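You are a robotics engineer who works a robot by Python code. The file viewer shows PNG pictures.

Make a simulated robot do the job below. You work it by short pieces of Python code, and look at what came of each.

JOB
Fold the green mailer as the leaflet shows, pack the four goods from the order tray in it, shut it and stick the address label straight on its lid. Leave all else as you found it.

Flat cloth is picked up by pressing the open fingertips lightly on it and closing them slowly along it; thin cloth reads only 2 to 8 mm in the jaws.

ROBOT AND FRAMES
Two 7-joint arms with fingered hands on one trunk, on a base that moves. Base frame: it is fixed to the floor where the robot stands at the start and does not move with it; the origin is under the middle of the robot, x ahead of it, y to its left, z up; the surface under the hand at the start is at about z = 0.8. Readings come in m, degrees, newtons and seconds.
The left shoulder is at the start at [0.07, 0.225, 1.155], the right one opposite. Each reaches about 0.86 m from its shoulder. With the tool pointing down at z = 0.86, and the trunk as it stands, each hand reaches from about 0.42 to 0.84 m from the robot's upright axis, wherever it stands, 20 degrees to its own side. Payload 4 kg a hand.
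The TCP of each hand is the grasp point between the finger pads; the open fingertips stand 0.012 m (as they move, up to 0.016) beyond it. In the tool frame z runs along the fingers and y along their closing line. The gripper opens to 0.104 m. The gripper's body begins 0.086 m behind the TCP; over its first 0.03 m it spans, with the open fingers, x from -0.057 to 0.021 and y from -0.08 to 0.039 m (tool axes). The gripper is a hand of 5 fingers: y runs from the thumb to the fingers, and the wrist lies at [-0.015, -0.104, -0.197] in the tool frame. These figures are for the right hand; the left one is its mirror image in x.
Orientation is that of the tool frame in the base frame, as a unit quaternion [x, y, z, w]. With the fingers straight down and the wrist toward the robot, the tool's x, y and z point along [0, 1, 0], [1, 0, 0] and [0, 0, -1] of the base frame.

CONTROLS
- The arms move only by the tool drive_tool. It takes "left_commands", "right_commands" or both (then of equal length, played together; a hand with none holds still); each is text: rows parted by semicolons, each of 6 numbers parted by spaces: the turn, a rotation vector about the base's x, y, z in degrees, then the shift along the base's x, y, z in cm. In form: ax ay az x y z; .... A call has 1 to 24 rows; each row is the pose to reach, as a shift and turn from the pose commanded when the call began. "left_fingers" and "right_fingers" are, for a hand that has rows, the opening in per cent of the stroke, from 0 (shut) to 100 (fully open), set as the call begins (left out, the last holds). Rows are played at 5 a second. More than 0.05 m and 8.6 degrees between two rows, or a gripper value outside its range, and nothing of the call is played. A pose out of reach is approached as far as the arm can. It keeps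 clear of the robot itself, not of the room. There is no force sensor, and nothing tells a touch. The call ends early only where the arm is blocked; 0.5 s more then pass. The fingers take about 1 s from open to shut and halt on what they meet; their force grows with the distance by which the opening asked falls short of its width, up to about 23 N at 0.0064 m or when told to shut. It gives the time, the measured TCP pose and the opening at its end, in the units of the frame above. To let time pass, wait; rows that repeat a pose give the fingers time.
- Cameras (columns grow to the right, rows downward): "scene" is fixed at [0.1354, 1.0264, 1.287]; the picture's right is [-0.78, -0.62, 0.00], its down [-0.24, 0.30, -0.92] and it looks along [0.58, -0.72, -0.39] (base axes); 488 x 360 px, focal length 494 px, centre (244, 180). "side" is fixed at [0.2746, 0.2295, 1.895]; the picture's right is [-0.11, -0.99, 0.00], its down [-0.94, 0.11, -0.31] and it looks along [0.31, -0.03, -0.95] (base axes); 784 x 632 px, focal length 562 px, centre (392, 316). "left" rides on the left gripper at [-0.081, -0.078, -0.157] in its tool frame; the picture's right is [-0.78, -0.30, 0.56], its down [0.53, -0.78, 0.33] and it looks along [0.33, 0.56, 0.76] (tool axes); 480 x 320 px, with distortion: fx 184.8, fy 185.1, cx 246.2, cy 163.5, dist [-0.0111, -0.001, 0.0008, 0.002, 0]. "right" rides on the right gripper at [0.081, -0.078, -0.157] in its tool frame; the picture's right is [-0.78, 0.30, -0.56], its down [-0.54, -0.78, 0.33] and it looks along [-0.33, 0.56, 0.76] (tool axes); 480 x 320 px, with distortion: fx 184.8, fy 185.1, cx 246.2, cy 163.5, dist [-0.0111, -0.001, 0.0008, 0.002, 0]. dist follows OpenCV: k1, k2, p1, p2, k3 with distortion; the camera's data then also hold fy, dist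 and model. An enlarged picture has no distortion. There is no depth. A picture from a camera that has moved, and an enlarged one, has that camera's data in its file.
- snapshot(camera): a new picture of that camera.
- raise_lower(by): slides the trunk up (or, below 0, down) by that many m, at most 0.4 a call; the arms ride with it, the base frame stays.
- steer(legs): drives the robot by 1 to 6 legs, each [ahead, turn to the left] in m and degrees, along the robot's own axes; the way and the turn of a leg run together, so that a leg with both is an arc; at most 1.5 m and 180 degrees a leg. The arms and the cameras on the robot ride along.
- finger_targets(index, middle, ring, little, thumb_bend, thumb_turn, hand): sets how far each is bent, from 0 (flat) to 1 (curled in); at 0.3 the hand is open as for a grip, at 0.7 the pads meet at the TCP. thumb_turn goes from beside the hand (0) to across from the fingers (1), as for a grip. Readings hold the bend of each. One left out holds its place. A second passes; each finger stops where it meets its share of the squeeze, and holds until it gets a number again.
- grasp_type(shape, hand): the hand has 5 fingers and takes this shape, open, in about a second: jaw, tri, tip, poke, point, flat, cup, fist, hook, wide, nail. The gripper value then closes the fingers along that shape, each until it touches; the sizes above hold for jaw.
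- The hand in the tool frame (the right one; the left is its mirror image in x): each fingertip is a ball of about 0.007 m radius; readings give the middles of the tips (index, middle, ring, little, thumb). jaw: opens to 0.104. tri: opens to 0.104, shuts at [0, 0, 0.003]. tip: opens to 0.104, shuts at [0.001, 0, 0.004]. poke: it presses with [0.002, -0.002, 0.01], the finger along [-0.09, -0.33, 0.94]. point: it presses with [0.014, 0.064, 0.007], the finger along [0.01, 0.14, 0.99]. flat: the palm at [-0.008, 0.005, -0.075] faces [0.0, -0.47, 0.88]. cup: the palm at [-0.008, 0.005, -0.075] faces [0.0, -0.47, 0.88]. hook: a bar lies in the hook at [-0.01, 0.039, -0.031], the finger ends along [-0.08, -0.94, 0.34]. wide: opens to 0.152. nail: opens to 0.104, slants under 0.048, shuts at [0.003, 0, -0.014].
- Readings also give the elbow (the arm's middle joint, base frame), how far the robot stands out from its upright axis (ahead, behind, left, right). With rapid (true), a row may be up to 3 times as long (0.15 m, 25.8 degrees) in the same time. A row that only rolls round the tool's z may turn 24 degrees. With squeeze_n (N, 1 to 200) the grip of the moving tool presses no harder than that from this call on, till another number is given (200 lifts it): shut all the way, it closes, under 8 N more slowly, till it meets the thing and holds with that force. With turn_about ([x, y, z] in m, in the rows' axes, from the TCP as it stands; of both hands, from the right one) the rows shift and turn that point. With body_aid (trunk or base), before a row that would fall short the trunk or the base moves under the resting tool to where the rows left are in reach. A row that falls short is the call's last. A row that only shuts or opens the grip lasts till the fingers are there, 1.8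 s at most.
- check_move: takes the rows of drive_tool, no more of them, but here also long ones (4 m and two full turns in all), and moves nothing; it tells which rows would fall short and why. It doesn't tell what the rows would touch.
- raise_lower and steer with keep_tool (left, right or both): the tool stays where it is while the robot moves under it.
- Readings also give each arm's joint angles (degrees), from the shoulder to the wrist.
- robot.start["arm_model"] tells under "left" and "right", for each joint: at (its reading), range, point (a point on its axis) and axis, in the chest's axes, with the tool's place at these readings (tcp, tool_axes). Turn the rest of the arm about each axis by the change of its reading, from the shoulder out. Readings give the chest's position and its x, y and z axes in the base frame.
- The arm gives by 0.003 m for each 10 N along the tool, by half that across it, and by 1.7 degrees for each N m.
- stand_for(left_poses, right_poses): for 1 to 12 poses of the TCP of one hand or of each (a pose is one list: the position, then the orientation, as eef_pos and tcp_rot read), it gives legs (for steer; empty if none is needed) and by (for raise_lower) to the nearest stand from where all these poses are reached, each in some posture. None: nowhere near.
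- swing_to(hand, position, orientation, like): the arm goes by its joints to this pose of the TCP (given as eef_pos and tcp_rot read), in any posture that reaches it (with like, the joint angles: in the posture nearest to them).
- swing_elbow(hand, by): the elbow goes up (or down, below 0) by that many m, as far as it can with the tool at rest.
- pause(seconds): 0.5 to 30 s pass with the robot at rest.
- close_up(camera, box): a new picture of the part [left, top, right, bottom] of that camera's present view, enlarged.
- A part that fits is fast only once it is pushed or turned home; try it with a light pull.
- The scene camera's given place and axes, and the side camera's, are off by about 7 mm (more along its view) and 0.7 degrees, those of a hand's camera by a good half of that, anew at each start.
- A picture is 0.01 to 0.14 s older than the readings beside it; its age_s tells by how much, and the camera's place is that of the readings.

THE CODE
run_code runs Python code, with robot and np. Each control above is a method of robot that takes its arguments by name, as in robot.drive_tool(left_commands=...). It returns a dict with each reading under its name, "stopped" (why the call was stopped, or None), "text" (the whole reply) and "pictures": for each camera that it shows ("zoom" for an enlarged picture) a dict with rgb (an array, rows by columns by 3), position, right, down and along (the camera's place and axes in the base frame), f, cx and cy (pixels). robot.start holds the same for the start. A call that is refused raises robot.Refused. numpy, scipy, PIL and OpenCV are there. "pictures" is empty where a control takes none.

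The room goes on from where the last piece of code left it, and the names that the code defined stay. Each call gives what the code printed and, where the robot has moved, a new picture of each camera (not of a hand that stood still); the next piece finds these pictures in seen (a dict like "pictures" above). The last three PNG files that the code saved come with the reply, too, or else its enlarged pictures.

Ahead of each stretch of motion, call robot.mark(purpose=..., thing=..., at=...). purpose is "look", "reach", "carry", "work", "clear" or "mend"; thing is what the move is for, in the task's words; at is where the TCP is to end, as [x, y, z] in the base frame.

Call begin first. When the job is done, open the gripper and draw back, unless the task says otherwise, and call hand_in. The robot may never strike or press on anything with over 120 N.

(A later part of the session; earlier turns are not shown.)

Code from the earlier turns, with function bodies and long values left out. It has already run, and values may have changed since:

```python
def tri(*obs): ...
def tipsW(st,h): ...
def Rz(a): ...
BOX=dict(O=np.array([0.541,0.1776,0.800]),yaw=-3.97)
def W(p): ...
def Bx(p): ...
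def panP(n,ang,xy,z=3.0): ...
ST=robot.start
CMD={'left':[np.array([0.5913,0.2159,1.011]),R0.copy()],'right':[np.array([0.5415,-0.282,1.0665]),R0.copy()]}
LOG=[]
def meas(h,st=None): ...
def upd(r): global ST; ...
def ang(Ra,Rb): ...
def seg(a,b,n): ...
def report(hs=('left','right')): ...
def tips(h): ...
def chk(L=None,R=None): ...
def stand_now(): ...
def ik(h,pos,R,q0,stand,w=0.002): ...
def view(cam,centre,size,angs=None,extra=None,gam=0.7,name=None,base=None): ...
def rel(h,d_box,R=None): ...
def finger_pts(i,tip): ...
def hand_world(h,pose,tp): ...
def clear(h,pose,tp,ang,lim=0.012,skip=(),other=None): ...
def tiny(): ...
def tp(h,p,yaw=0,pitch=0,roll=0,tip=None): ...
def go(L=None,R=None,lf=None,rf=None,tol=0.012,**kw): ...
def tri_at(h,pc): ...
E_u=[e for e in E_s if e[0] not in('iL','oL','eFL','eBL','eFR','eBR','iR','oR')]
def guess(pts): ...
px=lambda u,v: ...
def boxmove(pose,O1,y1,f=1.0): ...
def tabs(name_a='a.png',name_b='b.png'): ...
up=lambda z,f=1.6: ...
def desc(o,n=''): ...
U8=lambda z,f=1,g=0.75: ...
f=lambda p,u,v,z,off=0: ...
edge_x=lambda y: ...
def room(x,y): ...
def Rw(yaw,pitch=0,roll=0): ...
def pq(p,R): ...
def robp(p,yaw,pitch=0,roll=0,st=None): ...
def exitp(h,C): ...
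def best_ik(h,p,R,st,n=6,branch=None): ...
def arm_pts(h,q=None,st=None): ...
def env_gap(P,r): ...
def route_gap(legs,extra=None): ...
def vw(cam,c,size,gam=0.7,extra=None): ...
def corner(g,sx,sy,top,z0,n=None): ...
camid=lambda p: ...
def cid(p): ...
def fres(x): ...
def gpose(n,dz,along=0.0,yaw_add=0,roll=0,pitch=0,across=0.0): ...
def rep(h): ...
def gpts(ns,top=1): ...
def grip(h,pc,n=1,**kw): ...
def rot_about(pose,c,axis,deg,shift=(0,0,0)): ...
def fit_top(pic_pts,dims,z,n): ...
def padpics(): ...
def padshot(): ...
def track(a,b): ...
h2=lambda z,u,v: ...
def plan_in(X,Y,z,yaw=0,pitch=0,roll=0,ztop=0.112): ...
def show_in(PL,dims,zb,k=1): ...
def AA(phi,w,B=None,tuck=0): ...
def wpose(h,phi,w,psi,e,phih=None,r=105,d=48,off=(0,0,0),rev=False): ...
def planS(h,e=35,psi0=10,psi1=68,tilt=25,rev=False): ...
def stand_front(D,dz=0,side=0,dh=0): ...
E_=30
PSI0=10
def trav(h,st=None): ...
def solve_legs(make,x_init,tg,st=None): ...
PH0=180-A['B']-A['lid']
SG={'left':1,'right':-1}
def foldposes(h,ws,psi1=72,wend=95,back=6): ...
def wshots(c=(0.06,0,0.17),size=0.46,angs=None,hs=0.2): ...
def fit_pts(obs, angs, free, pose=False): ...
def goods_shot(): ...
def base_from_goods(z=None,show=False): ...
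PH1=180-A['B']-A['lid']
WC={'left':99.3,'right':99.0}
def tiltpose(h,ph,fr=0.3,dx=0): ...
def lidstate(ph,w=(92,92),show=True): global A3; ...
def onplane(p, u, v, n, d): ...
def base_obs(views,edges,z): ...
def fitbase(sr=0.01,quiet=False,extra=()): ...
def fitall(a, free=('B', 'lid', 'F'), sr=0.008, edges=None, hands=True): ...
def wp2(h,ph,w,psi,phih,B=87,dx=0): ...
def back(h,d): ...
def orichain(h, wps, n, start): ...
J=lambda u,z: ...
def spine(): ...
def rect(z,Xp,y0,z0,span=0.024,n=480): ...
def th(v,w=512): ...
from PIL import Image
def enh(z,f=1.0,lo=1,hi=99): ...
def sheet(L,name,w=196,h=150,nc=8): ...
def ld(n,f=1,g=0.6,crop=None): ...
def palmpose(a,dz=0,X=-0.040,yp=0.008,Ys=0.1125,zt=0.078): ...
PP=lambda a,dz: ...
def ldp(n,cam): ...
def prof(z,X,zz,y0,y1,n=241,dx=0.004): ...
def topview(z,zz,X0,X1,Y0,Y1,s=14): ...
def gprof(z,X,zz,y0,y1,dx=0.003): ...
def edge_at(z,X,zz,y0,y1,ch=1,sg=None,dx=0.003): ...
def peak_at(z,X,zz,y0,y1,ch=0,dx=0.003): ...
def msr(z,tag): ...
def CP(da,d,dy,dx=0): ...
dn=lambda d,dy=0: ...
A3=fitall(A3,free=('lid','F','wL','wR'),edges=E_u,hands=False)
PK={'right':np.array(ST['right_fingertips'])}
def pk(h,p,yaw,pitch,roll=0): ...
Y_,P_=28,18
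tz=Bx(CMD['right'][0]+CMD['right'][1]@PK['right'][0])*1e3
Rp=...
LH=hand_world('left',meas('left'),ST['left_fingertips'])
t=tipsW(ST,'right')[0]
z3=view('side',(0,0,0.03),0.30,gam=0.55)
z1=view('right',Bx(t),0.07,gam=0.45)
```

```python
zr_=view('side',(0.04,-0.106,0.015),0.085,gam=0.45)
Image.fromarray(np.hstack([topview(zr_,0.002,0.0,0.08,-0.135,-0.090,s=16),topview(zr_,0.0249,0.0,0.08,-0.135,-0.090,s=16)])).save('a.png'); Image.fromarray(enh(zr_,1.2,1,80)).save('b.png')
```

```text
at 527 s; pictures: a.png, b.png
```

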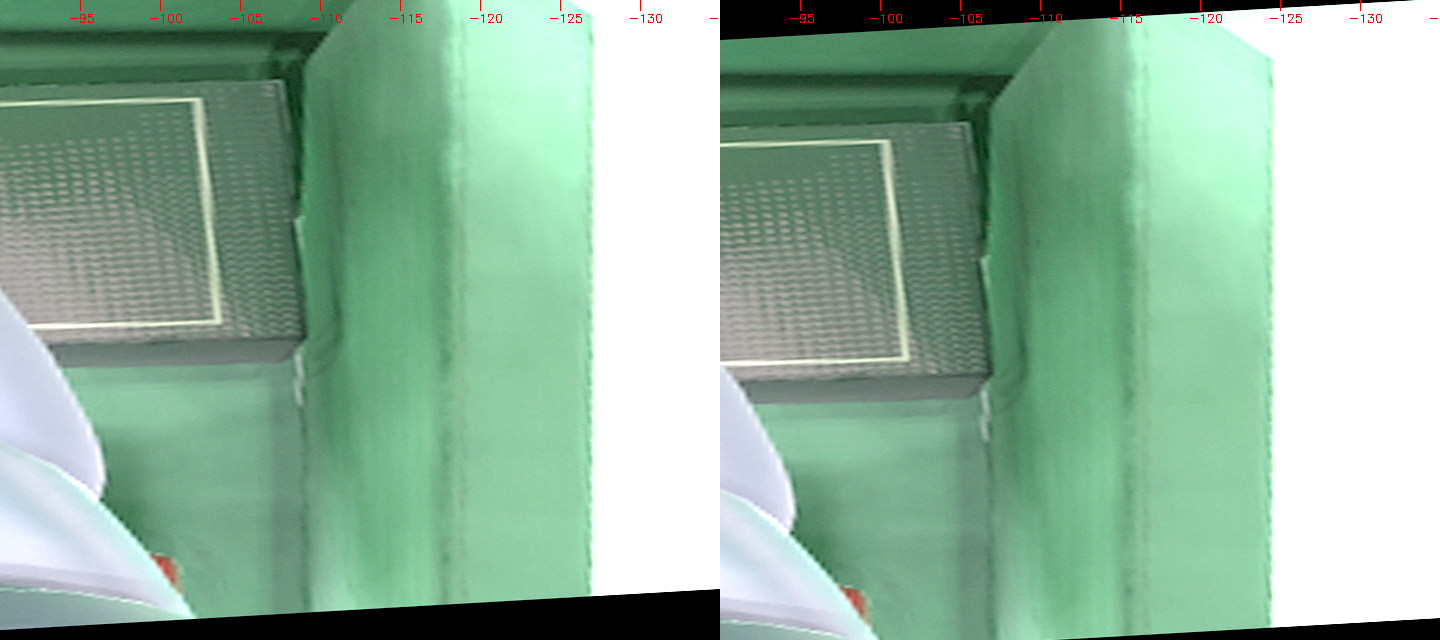

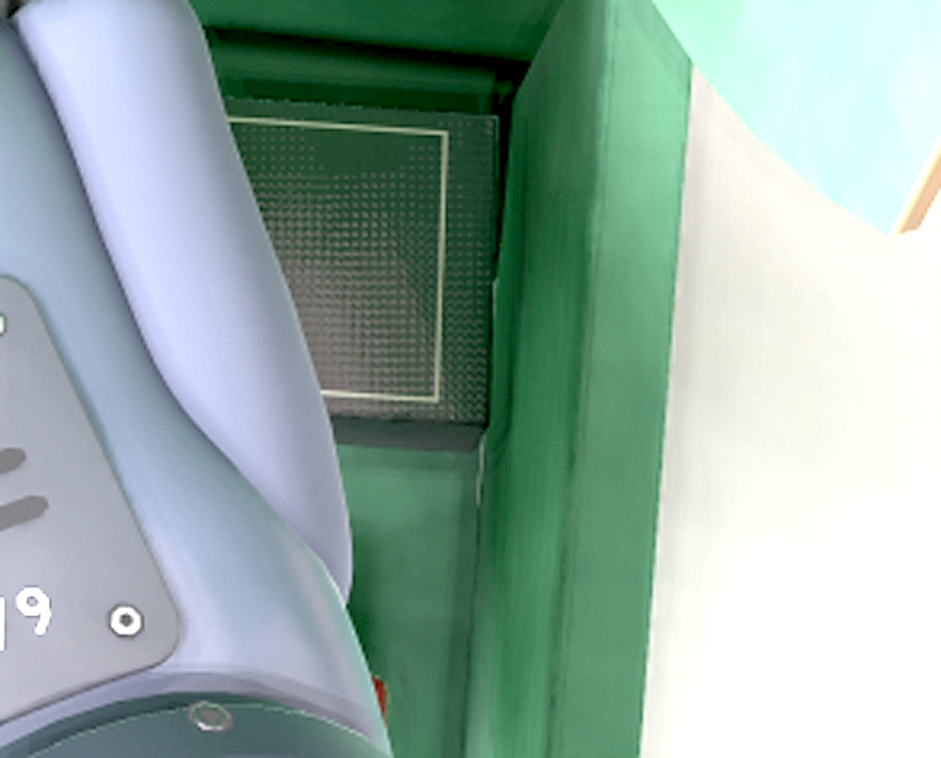

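```python
print(PSI0,PH0,PH1,E_,WC,SG)
for e in LOG:
    if 473<e['clock']<480:
        for h in ('left','right'):
            p,R=meas(h,e); print(e['clock'],h,(Rz(-8.7).T@R).round(2).T.tolist(),np.round(e[h+'_joint angles']).astype(int))
```

```text
10 95.93655698345489 99.1915828988578 30 {'left': 99.3, 'right': 99.0} {'left': 1, 'right': -1}
474.0 left [[-0.58, 0.16, -0.8], [0.31, 0.95, -0.04], [0.75, -0.28, -0.6]] [  55   19  -60  105   -3 -107  141]
474.0 right [[0.59, 0.12, 0.8], [0.26, -0.97, -0.04], [0.76, 0.23, -0.6]] [  57   25  -62  107    2 -104  143]
475.5 left [[-0.48, 0.15, -0.86], [0.32, 0.95, -0.01], [0.82, -0.28, -0.51]] [  50   20  -65  113  -14 -110  147]
475.5 right [[0.5, 0.13, 0.86], [0.26, -0.97, -0.01], [0.83, 0.23, -0.51]] [  52   28  -66  117   -7 -106  149]
477.3 left [[-0.65, 0.29, -0.71], [0.54, 0.83, -0.15], [0.54, -0.48, -0.69]] [ 52  26 -49 109  14 -98 126]
477.3 right [[0.67, 0.23, 0.71], [0.47, -0.87, -0.16], [0.58, 0.43, -0.69]] [ 56  35 -52 111  21 -93 129]
479.5 left [[-0.65, 0.29, -0.71], [0.54, 0.83, -0.15], [0.54, -0.48, -0.69]] [ 52  26 -49 109  14 -98 126]
479.5 right [[0.67, 0.23, 0.7], [0.47, -0.87, -0.16], [0.57, 0.44, -0.69]] [ 56  35 -52 110  21 -93 129]
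at 527 s; pictures: none, as the robot has not moved
```

```python
def AB(phi,w,tuck,B=89.5):
    a=dict(A3);a.update(B=B,lid=180-B-phi,wL=w,wR=w,tuck=tuck);return a
def wq(h,phi,w,psi,el,r=104,d=49,B=89.5,off=(0,0,0)):
    # pinch pose on the wing; psi: 90 = hand in the lid's side plane, less = wrist outward; el: tool z this far below level
    n='wL' if h=='left' else 'wR';sg=SG[h]
    P=panP(n,AB(phi,w,0,B),[(149.5+r,sg*(107.3+d))],1.5)[0]+np.array(off)*[1,sg,1]/1e3
    Rwd=wpose(h,phi,w,psi,E_,90+el-E_)[1]
    return (W(P)-Rwd@[0,0,0.003],Rwd)
print((Rz(BOX['yaw']).T@wq('left',90,95,72,30)[1]).T.round(2))
st=stand_now()
for tuck in (0,52):
  for psi in (72,62):
    for phi,el in ((42,20),(42,12),(36,15)):
      for r,d in ((104,49),(95,47)):
        ps=wq('right',phi,94,psi,el,r,d); q,e,_,mg=ik('right',ps[0],ps[1],[52,28,-66,117,-7,-106,149],st)
        print(tuck,psi,phi,el,(r,d),clear('right',ps,tri_at('right',2),AB(phi,94,tuck),skip=('wR','eFR','eBR')),'| ik',round(e,3),round(mg),q.round(0))
```

```text
[[-0.48  0.15 -0.87]
 [ 0.31  0.95  0.  ]
 [ 0.82 -0.27 -0.5 ]]
0 72 42 20 (104, 49) oR/f3:9 sR/f3:11 sR/f2:12 | ik 0.0 23 [ 10.  17. -44. 121. -50. -84. 138.]
0 72 42 20 (95, 47) oR/f3:3 oR/t3:4 sR/f3:5 sR/t3:5 sR/f2:7 iR/f3:7 iR/t3:7 | ik 0.0 25 [ 11.  17. -45. 119. -50. -83. 139.]
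0 72 42 12 (104, 49) oR/f3:3 oR/t3:5 sR/f2:6 sR/f3:7 sR/t2:7 sR/t3:8 oR/f2:8 | ik 0.0 27 [  5.  15. -42. 117. -61. -74. 145.]
0 72 42 12 (95, 47) oR/f3:-4 oR/t3:-4 sR/f3:-1 sR/t3:-1 F/f3:0 F/t3:0 sR/f2:1 | ik 0.0 25 [  7.  17. -43. 116. -60. -75. 147.]
0 72 36 15 (104, 49) oR/f2:-1 sR/f2:0 sR/t1:1 oR/t2:3 iR/t1:4 iR/f2:4 sR/t2:4 | ik 0.0 25 [  8.  19. -47. 118. -56. -80. 147.]
0 72 36 15 (95, 47) sR/f2:-5 sR/t2:-5 oR/f2:-4 iR/f2:-4 iR/t2:-4 oR/t2:-4 sR/t1:-3 | ik 0.0 28 [  2.  12. -38. 116. -60. -71. 141.]
0 62 42 20 (104, 49)  | ik 0.0 20 [  9.  24. -43. 124. -42. -75. 136.]
0 62 42 20 (95, 47) oR/f3:8 oR/t3:8 sR/t1:8 sR/f3:9 sR/t3:9 sR/f2:9 sR/t2:9 | ik 0.0 22 [ 11.  26. -44. 122. -42. -75. 138.]
0 62 42 12 (104, 49) oR/f3:7 oR/t3:7 sR/f2:8 sR/t2:8 oR/f2:9 oR/t2:9 sR/f3:10 | ik 0.0 23 [ 10.  28. -49. 121. -52. -73. 149.]
0 62 42 12 (95, 47) oR/f3:3 oR/t3:3 sR/f2:3 sR/t2:3 oR/f2:5 oR/t2:5 sR/f3:6 | ik 0.0 23 [ 10.  27. -48. 119. -52. -71. 149.]
0 62 36 15 (104, 49) sR/t1:1 oR/f2:2 oR/t2:2 sR/f2:4 sR/t2:4 iR/t1:4 oR/t1:5 | ik 0.0 23 [ 12.  30. -52. 121. -49. -76. 149.]
0 62 36 15 (95, 47) oR/f2:-3 oR/t2:-3 sR/t1:-3 sR/f2:-2 sR/t2:-2 iR/t1:0 oR/t1:1 | ik 0.0 25 [  3.  21. -39. 119. -52. -65. 141.]
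52 72 42 20 (104, 49) oR/f3:9 sR/f3:11 sR/f2:12 | ik 0.0 23 [ 10.  17. -44. 121. -50. -84. 138.]
52 72 42 20 (95, 47) oR/f3:3 oR/t3:4 sR/f3:5 sR/t3:5 sR/f2:7 iR/f3:7 iR/t3:7 | ik 0.0 25 [ 11.  17. -45. 119. -50. -83. 139.]
52 72 42 12 (104, 49) oR/f3:3 oR/t3:5 sR/f2:6 sR/f3:7 sR/t2:7 sR/t3:8 oR/f2:8 | ik 0.0 27 [  5.  15. -42. 117. -61. -74. 145.]
52 72 42 12 (95, 47) oR/f3:-4 oR/t3:-4 sR/f3:-1 sR/t3:-1 F/f3:0 F/t3:0 sR/f2:1 | ik 0.0 25 [  7.  17. -43. 116. -60. -75. 147.]
52 72 36 15 (104, 49) oR/f2:-1 sR/f2:0 sR/t1:1 oR/t2:3 iR/t1:4 iR/f2:4 sR/t2:4 | ik 0.0 25 [  8.  19. -47. 118. -56. -80. 147.]
52 72 36 15 (95, 47) sR/f2:-5 sR/t2:-5 oR/f2:-4 iR/f2:-4 iR/t2:-4 oR/t2:-4 sR/t1:-3 | ik 0.0 28 [  2.  12. -38. 116. -60. -71. 141.]
52 62 42 20 (104, 49)  | ik 0.0 20 [  9.  24. -43. 124. -42. -75. 136.]
52 62 42 20 (95, 47) oR/f3:8 oR/t3:8 sR/t1:8 sR/f3:9 sR/t3:9 sR/f2:9 sR/t2:9 | ik 0.0 22 [ 11.  26. -44. 122. -42. -75. 138.]
52 62 42 12 (104, 49) oR/f3:7 oR/t3:7 sR/f2:8 sR/t2:8 oR/f2:9 oR/t2:9 sR/f3:10 | ik 0.0 23 [ 10.  28. -49. 121. -52. -73. 149.]
52 62 42 12 (95, 47) oR/f3:3 oR/t3:3 sR/f2:3 sR/t2:3 oR/f2:5 oR/t2:5 sR/f3:6 | ik 0.0 23 [ 10.  27. -48. 119. -52. -71. 149.]
52 62 36 15 (104, 49) sR/t1:1 oR/f2:2 oR/t2:2 sR/f2:4 sR/t2:4 iR/t1:4 oR/t1:5 | ik 0.0 23 [ 12.  30. -52. 121. -49. -76. 149.]
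52 62 36 15 (95, 47) oR/f2:-3 oR/t2:-3 sR/t1:-3 sR/f2:-2 sR/t2:-2 iR/t1:0 oR/t1:1 | ik 0.0 25 [  3.  21. -39. 119. -52. -65. 141.]
at 527 s; pictures: none, as the robot has not moved
```

```python
robot.mark(purpose='clear',thing='left side wall of the mailer',at=rel('left',(0,-7,18))[0].round(3).tolist())
L1=[rel('left',d,CMD['left'][1]) for d in ((0,-1,3),(0,-3,7),(0,-6,12),(0,-8,19))]
R1=[pk('right',p,y,pt) for p,y,pt in (((31,-13,33),28,18),((28,-22,42),28,17),((24,-34,54),27,15),((20,-42,62),26,13))]
go(L=L1,R=R1); report(); print(tips('left'),ST['left_bend'])
A3=fitall(A3,free=('lid','F','wL','wR'),edges=E_u,hands=False)
SP14=spine(); z3g=view('side',(0.045,0.108,0.002),0.085,gam=0.45); z1=view('right',(-0.03,0.10,0.04),0.16,gam=0.5)
Image.fromarray(np.hstack([topview(z3g,0.002,0.02,0.085,0.095,0.135)[:455],rect(SP14,-0.074,0.115,0.072)[:455]])).save('b.png');Image.fromarray(up(z1,2)).save('a.png')
```

```text
left tcp(box) [-36.   65.8  15.1] err mm [-1.6  0.5  0.8] deg [-0.1 -0.  -0.2] w 0.0848 q [ 42  31 -49  81 104 -58 -67] el [0.24 0.66 0.95]
right tcp(box) [ 22.1 -43.8  66.7] err mm [1.5 0.2 1.5] deg [0. 0. 0.] w 0.0001 q [ 70  40 -86 105  32 -51  58] el [ 0.14 -0.14  1.07]
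t 528.3 chest z 1.1604
[[ -43.8   94.5   38.4]
 [ -17.   -12.6   60.4]
 [ -13.5   94.3   35.7]
 [   4.    89.    34.9]
 [-141.9  114.2   47.3]] [0.88, 0.1, 0.84, 0.79, 0.34, 0.18]
box [0.4551 0.1976 0.8005] -11.98 11 [29, 27, 25, 36, 29] med 0.28 {'lid': -2.3, 'F': 93.8, 'wL': 60.2, 'wR': 69.7} phi 95.3
at 528 s; pictures: scene, right, left, side, b.png, a.png
```

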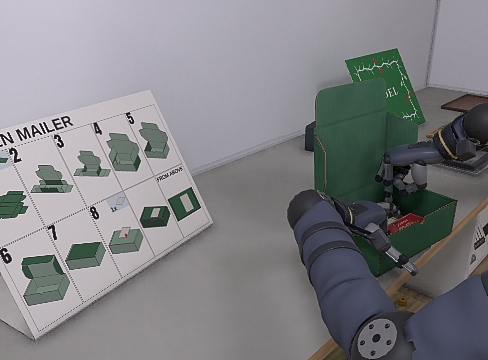

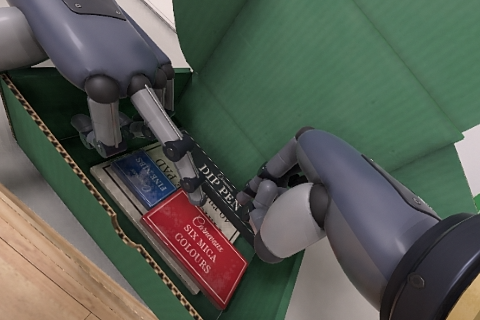

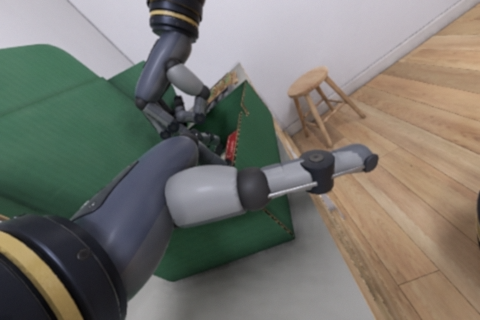

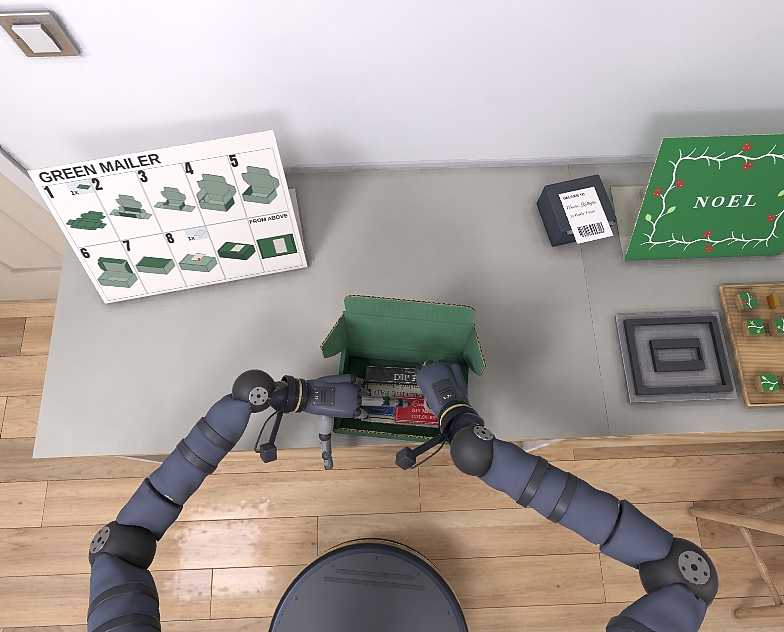

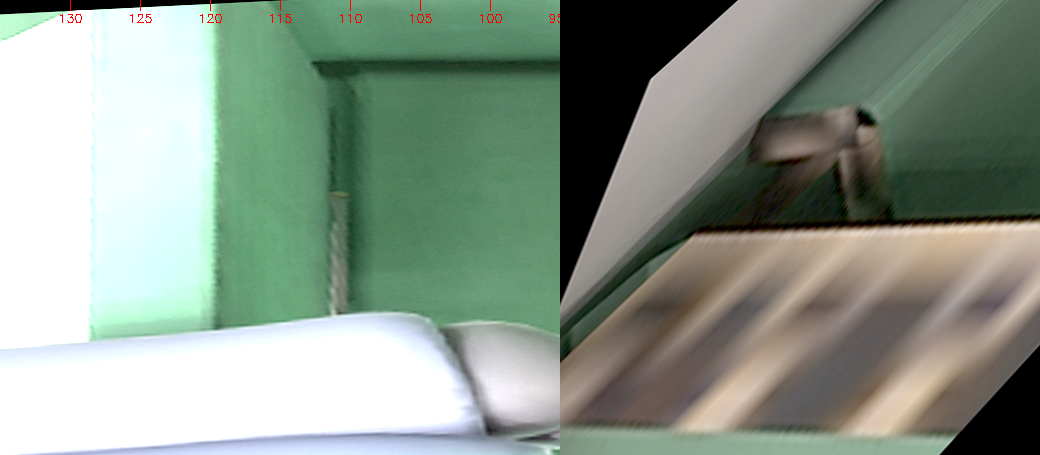

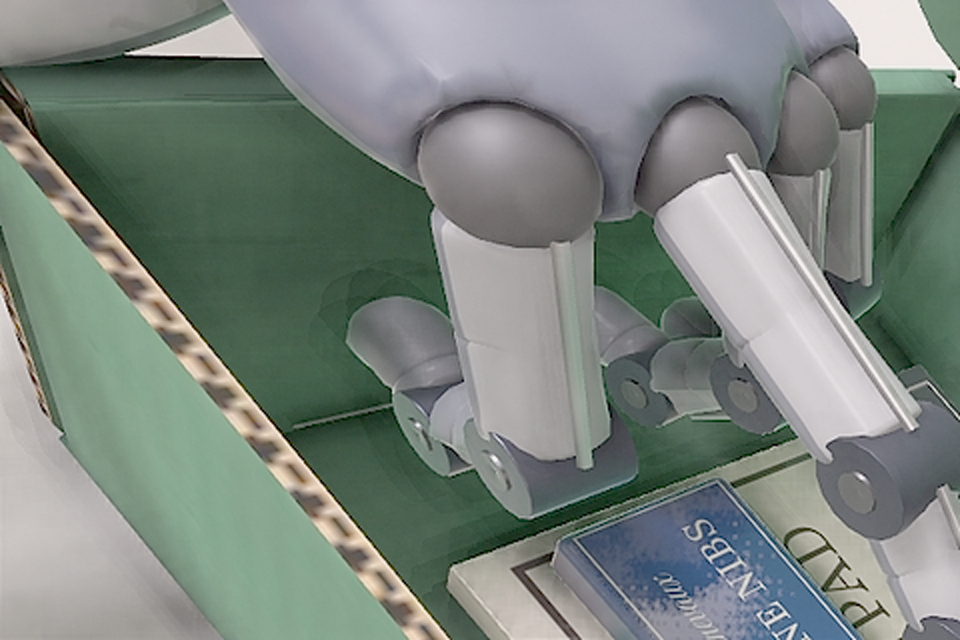

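```python
zs_=view('scene',(-0.074,-0.115,0.072),0.04,gam=0.5); zl_=view('left',(-0.074,-0.115,0.072),0.04,gam=0.5)
zr_=view('side',(0.045,-0.108,0.002),0.085,gam=0.45); zq=view('right',(0.04,-0.108,0.003),0.07,gam=0.4); zq2=view('right',(-0.04,0.11,0.003),0.06,gam=0.4)
Image.fromarray(np.hstack([rect(zs_,-0.074,-0.115,0.072),rect(zl_,-0.074,-0.115,0.072),topview(zr_,0.002,0.01,0.085,-0.135,-0.095)[:480]])).save('a.png')
Image.fromarray(np.hstack([up(zq,1.6),up(zq2,1.6)])).save('b.png')
def back(ps,d,h=None): return (ps[0]-ps[1][:,2]*d/1e3,ps[1])
WL0=back(wq('left',95.3,60,50,38,B=87),60)
print((Bx(WL0[0])*1e3).round(),(Rz(BOX['yaw']).T@WL0[1]).T.round(2),ang(WL0[1],CMD['left'][1]))
```

```text
[ 13. 168. 219.] [[-0.5   0.32 -0.8 ]
 [ 0.64  0.77 -0.09]
 [ 0.59 -0.56 -0.59]] 132.62480267270317
at 528 s; pictures: a.png, b.png
```

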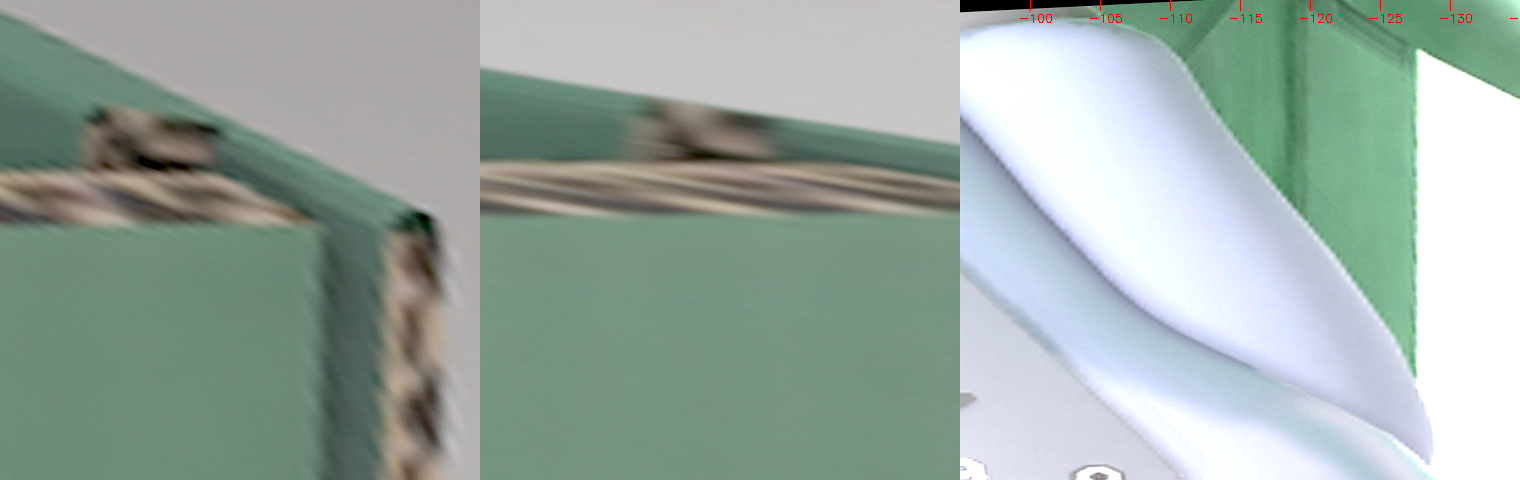

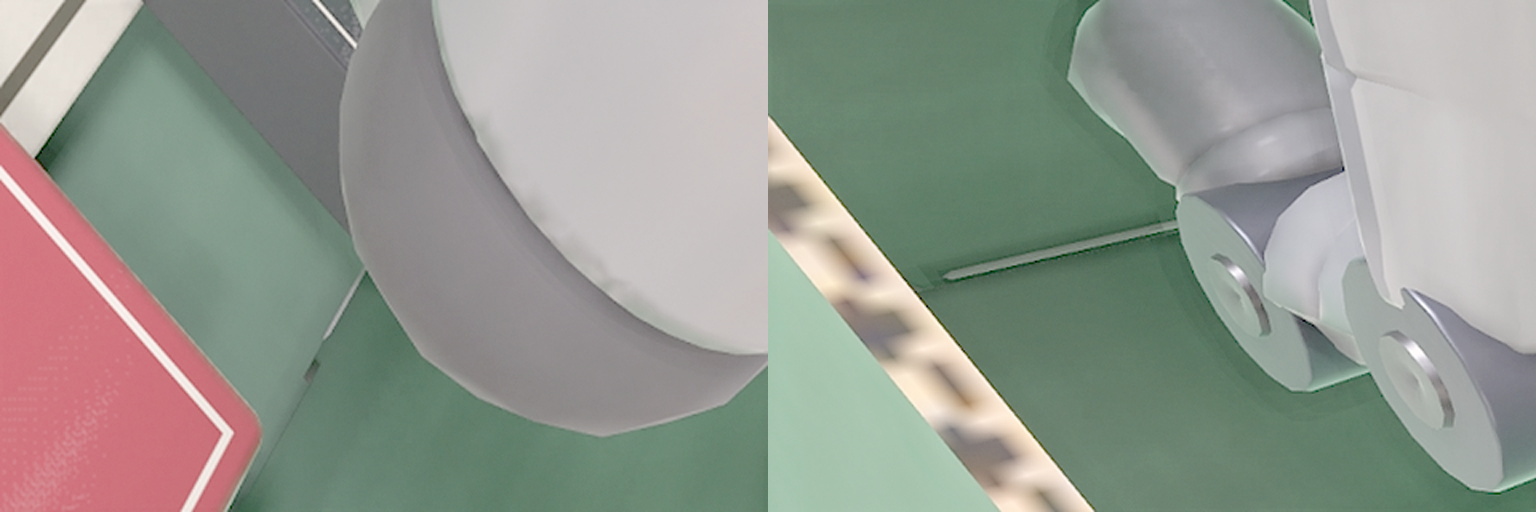

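```python
zs2=view('scene',(-0.074,0.115,0.072),0.04,gam=0.5); zl2_=view('left',(-0.074,0.115,0.072),0.03,gam=0.5); zo=view('side',(-0.06,0.113,0.04),0.085,gam=0.45)
Image.fromarray(np.hstack([rect(zs2,-0.074,0.115,0.072),rect(zl2_,-0.074,0.115,0.072),up(zl2_,1.5)])).save('a.png')
Image.fromarray(up(SP14,2)).save('b.png')
zo2=view('side',(-0.06,-0.113,0.04),0.085,gam=0.45)
Image.fromarray(np.hstack([zo['im'],zo2['im']])).save('c.png')
```

```text
at 528 s; pictures: a.png, b.png, c.png
```

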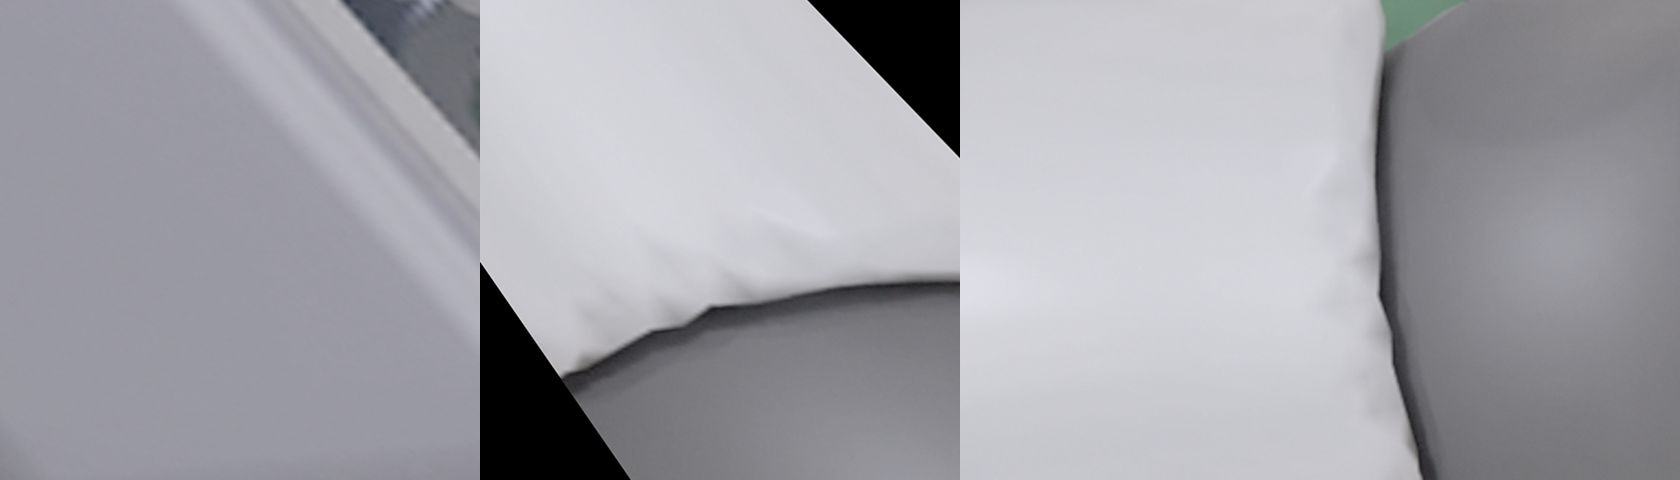

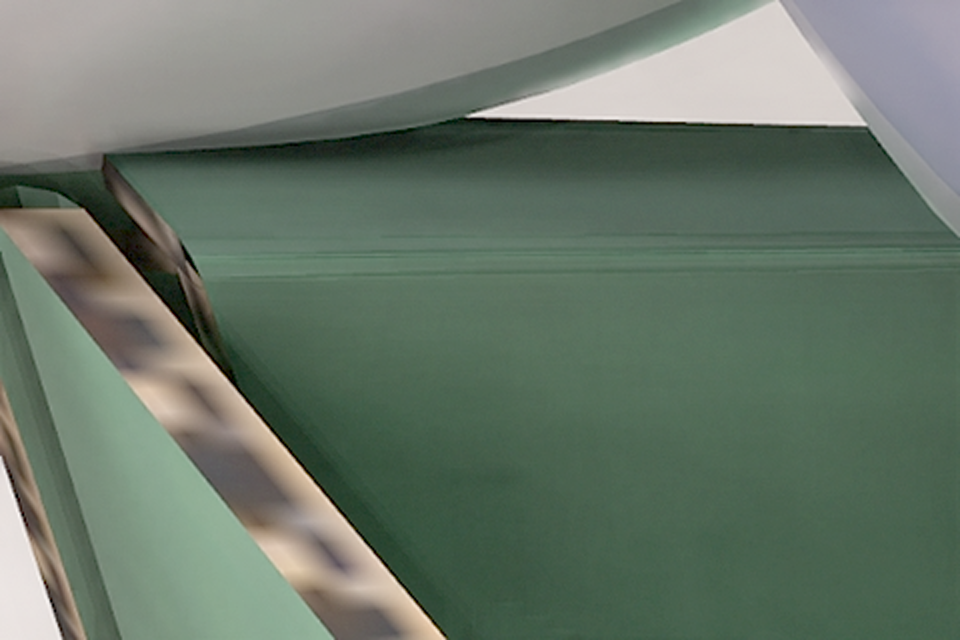

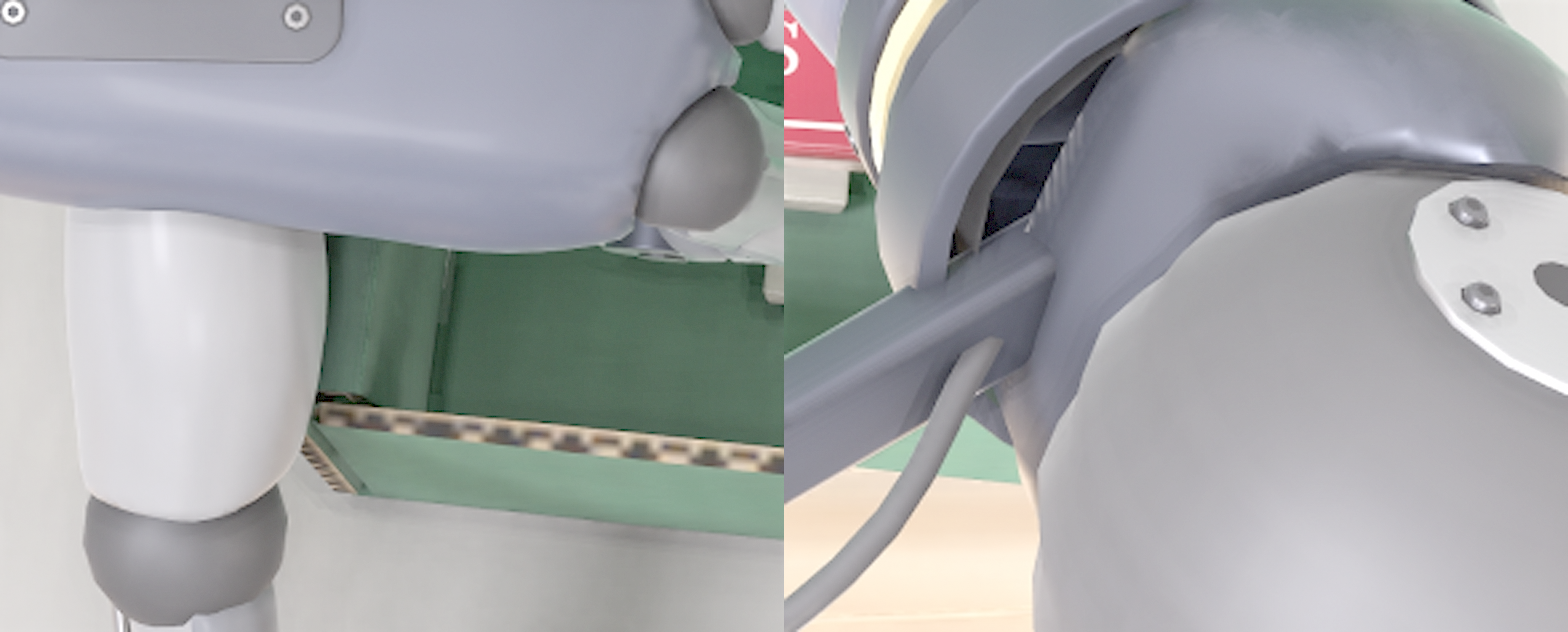

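```python
RL=CMD['left'][1]
L2=[rel('left',d,RL) for d in ((-1,1,10),(-4,2,32),(-8,3,58),(-12,14,80),(-15,40,96),(-17,68,106),(-18,88,110),(-18,95,111))]
def tc(h,p,yaw,pitch,roll=0): return tp(h,np.array(p)/1e3,yaw,pitch,roll,tip=(0,0,0))
Rw0=[x.copy() for x in CMD['right']]
R2=[Rw0]*3+seg(Rw0,tc('right',(0,10,66),3,5),5)
lt=np.array(ST['left_fingertips'])
for a,b in zip(L2,R2): print(clear('left',a,lt,A3,other=hand_world('right',b,PK['right'])),'|',clear('right',b,PK['right'],A3))
print('open',clear('right',R2[-1],tri_at('right',100),A3,other=hand_world('left',L2[-1],tri_at('left',100))),'|',clear('left',L2[-1],tri_at('left',100),A3))
chk(L=L2,R=R2);tiny()
```

```text
oL/thenar:3 sL/thenar:4 iL/t0:6 iL/t2:6 oL/f4:7 eFL/thenar:8 iL/thenar:8 | 
iL/t0:5 iL/t2:5 eFL/t0:8 sL/t0:10 eFL/t2:10 iL/t3:11 oL/t0:11 | 
HAND:palm/t1:33 | 
HAND:palm/t1:24 | 
HAND:palm/t1:34 | 
HAND:palm/t1:49 | 
 | 
HAND:palm/t1:49 | 
open F/t4:8 F/f4:9 | 
every row is in reach
left fingertips at the last pose, as now bent (base frame): [[0.436, 0.4, 0.95], [0.439, 0.288, 0.972], [0.465, 0.393, 0.947], [0.481, 0.383, 0.946], [0.345, 0.44, 0.959]]
right fingertips at the last pose, as now bent (base frame): [[0.457, 0.211, 0.865], [0.447, 0.2, 0.915], [0.441, 0.185, 0.922], [0.437, 0.174, 0.928], [0.45, 0.215, 0.909]]
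at 528 s; pictures: scene, side
```

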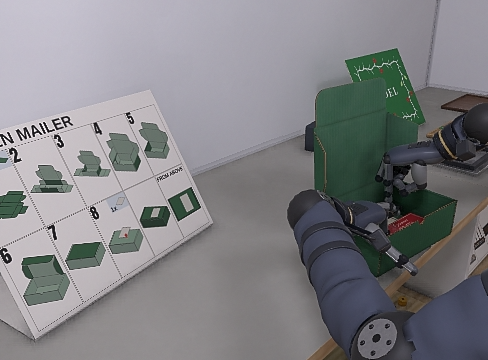

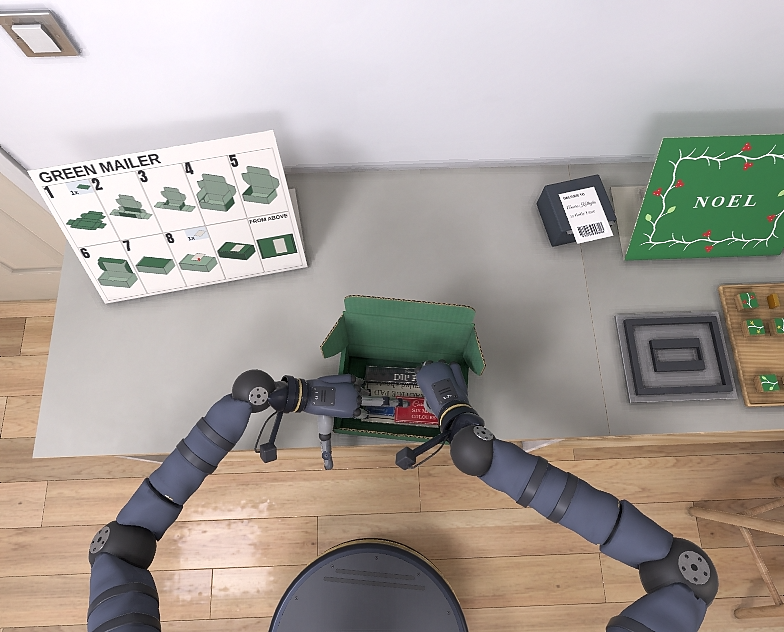

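```python
robot.mark(purpose='clear',thing='left side wall of the mailer',at=L2[-1][0].round(3).tolist())
go(L=L2,R=R2)
robot.mark(purpose='mend',thing='pen box in the mailer',at=W((0.04,0.015,0.022)).round(3).tolist())
upd(robot.grasp_type(shape='tri',hand='right')); report(); print(tips('right'))
A3=fitall(A3,free=('lid','F','wL','wR'),edges=E_u,hands=False)
z3g=view('side',(0.045,0.108,0.002),0.085,gam=0.45); zr_=view('side',(0.045,-0.108,0.002),0.085,gam=0.45); zl2_=view('left',(-0.074,0.115,0.072),0.035,gam=0.5); zs2=view('scene',(-0.074,0.115,0.072),0.04,gam=0.5)
Image.fromarray(np.hstack([topview(z3g,0.002,0.015,0.085,0.095,0.135)[:480],topview(zr_,0.002,0.015,0.085,-0.135,-0.095)[:480]])).save('b.png')
Image.fromarray(np.hstack([rect(zl2_,-0.074,0.115,0.072),rect(zs2,-0.074,0.115,0.072)])).save('a.png')
```

```text
left tcp(box) [-51.9 166.3 124.8] err mm [ 0.5  2.3 -0.5] deg [ 0.   0.1 -0.2] w 0.0848 q [ 44  46 -41  92 112 -68 -61] el [0.23 0.73 1.  ]
right tcp(box) [ 0.8  8.2 68.2] err mm [ 0.4 -1.9  2.2] deg [ 0.1 -0.   0. ] w 0.0958 q [ 69  23 -83 102  30 -82  77] el [ 0.19 -0.06  1.05]
t 531.5 chest z 1.1623
[[ 56.4  19.6  69.1]
 [ 55.3   1.3  68.8]
 [ -9.6 -16.5 121.9]
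 [-10.6 -29.3 127.6]
 [-56.1   4.3  61.4]]
box [0.4564 0.1975 0.8005] -11.99 0 [30, 27, 12, 28, 18] med 0.15 {'lid': -1.9, 'F': 93.6, 'wL': 60.6, 'wR': 69.5} phi 94.9
at 532 s; pictures: scene, right, left, side, b.png, a.png
```

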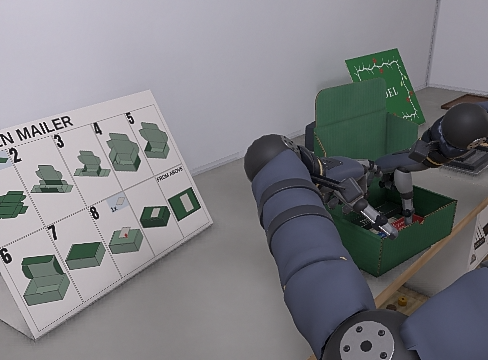

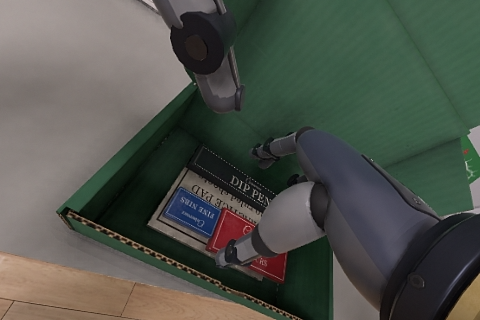

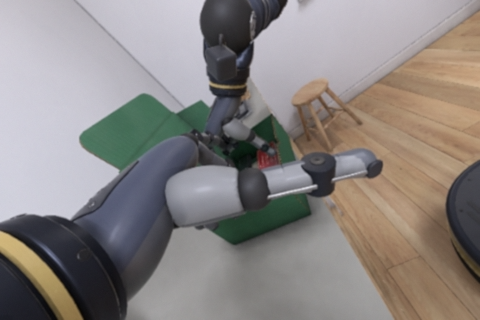

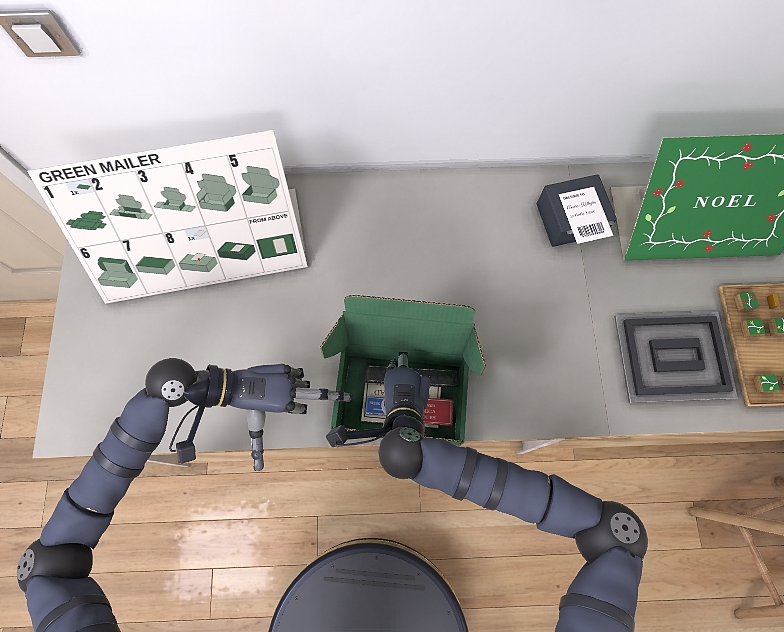

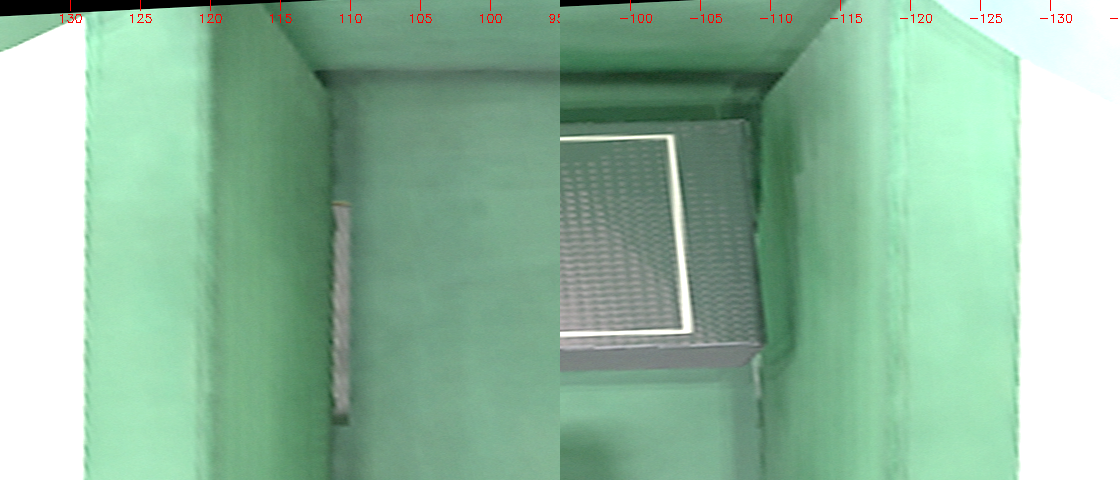

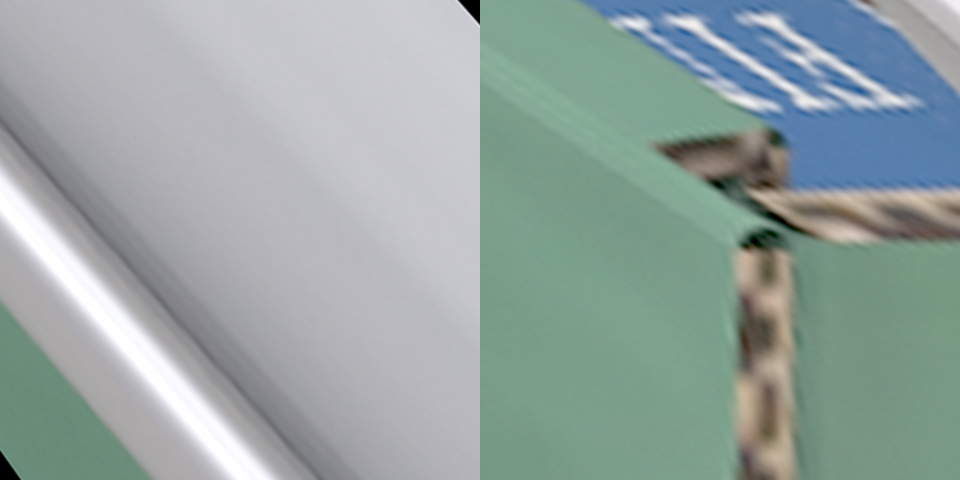

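```python
BOX.update(O=np.array([0.4551,0.1976,0.8005]),yaw=-11.98); A3['lid']=-2.3
z3=view('side',(0.02,0,0.03),0.28,gam=0.55,angs=A3); z1=view('right',(0.04,0.04,0.025),0.14,gam=0.5)
Image.fromarray(up(z3,1.4)).save('a.png');Image.fromarray(up(z1,2)).save('b.png')
print(np.array(ST['right_fingertips'])*1e3)
```

```text
[[  8.4  56.    4. ]
 [ -9.8  53.9   4.1]
 [-24.1  -7.  -54.6]
 [-36.8  -8.1 -60.4]
 [ -0.9 -57.4   1.8]]
at 532 s; pictures: a.png, b.png
```

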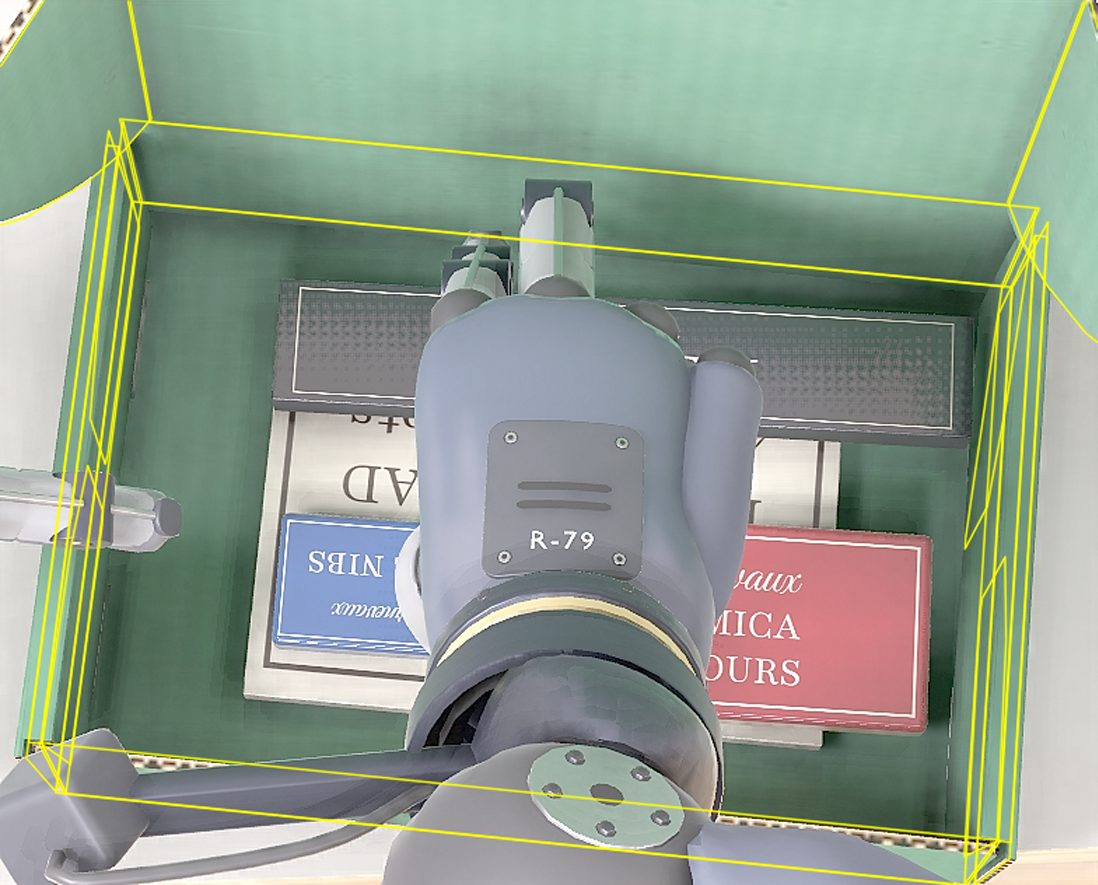

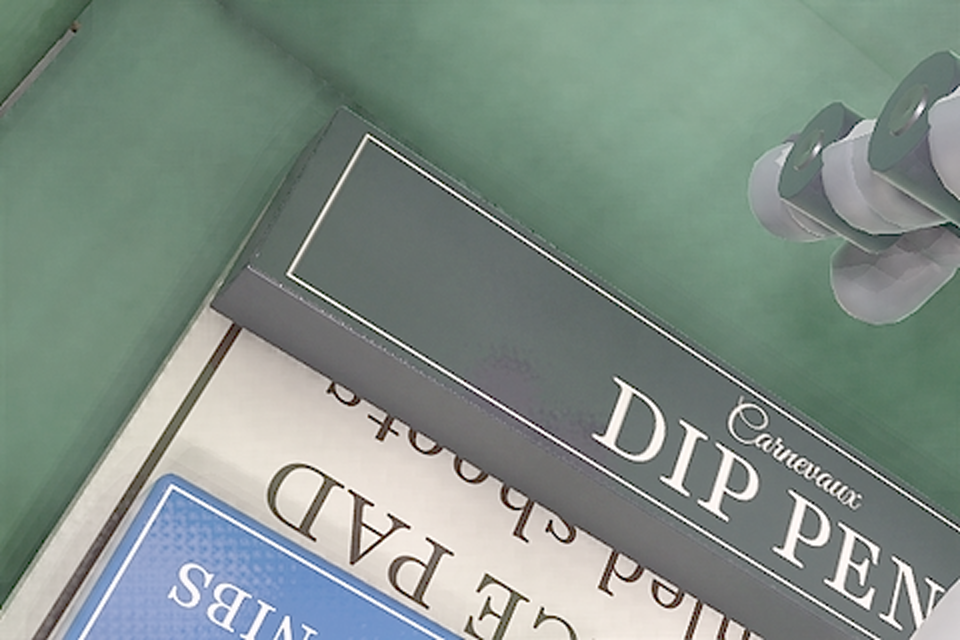

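```python
ez=np.array([0,0,1.])
for nm,uv,zz in (('pen BL',(281,281),0.025),('pen FL',(274,400),0.025),('pen BR',(973,317),0.025),('pen FR',(972,436),0.025),('blue BL',(283,514),0.022),('red BR',(932,536),0.03),('pad FL',(245,696),0.009)):
    print(nm,(onplane(z3,uv[0]/1.4,uv[1]/1.4,ez,zz)*1e3).round(1))
X,e=tri((z3,281/1.4,281/1.4),h2(z1,343,107));print((Bx(X)*1e3).round(1),e)
X,e=tri((z3,274/1.4,400/1.4),h2(z1,248,266));print((Bx(X)*1e3).round(1),e)
X,e=tri((z3,274/1.4,410/1.4),h2(z1,210,303));print('pen foot',(Bx(X)*1e3).round(1),e)
p,R=meas('right')
zs=view('scene',(0.03,0.0,0.1),0.16,gam=0.5); zl=view('left',(0.03,0.0,0.1),0.16,gam=0.5)
mk=[p+R@j for i in range(4) for j in finger_pts(i,np.array(ST['right_fingertips'][i]))]
zs=view('scene',(0.03,0.0,0.1),0.16,gam=0.5,extra=mk)
for zz in (0.105,0.11,0.115): print('mid PIP',((W(onplane(z3,558/1.4,180/1.4,ez,zz))-p)@R*1e3).round(1),'idx PIP',((W(onplane(z3,478/1.4,261/1.4,ez,zz-0.005))-p)@R*1e3).round(1))
print([(np.array(finger_pts(i,np.array(ST['right_fingertips'][i])))*1e3).round().tolist() for i in range(2)])
Image.fromarray(up(zs,2)).save('a.png')
```

```text
pen BL [55.5 73.9 25. ]
pen FL [24.2 72.2 25. ]
pen BR [  63.9 -105.6   25. ]
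pen FR [  32.8 -107.3   25. ]
blue BL [-4.3 66.7 22. ]
red BR [  5.2 -98.3  30. ]
pad FL [-49.6  71.9   9. ]
[54.8 73.6 28.1] [0.0001, 0.0001]
[23.7 72.  28. ] [0.0001, 0.0001]
pen foot [23.6 72.6 14.5] [0.0, 0.0]
mid PIP [ -7.5  71.1 -30.7] idx PIP [ 11.   50.9 -27.4]
mid PIP [ -7.4  70.3 -35.8] idx PIP [ 11.   50.2 -32.5]
mid PIP [ -7.4  69.4 -40.9] idx PIP [ 10.9  49.5 -37.6]
[[[9.0, 26.0, -66.0], [9.0, 41.0, -31.0], [9.0, 50.0, -11.0], [8.0, 56.0, 4.0]], [[-10.0, 30.0, -71.0], [-10.0, 54.0, -36.0], [-10.0, 57.0, -12.0], [-10.0, 54.0, 4.0]]]
at 532 s; pictures: a.png
```

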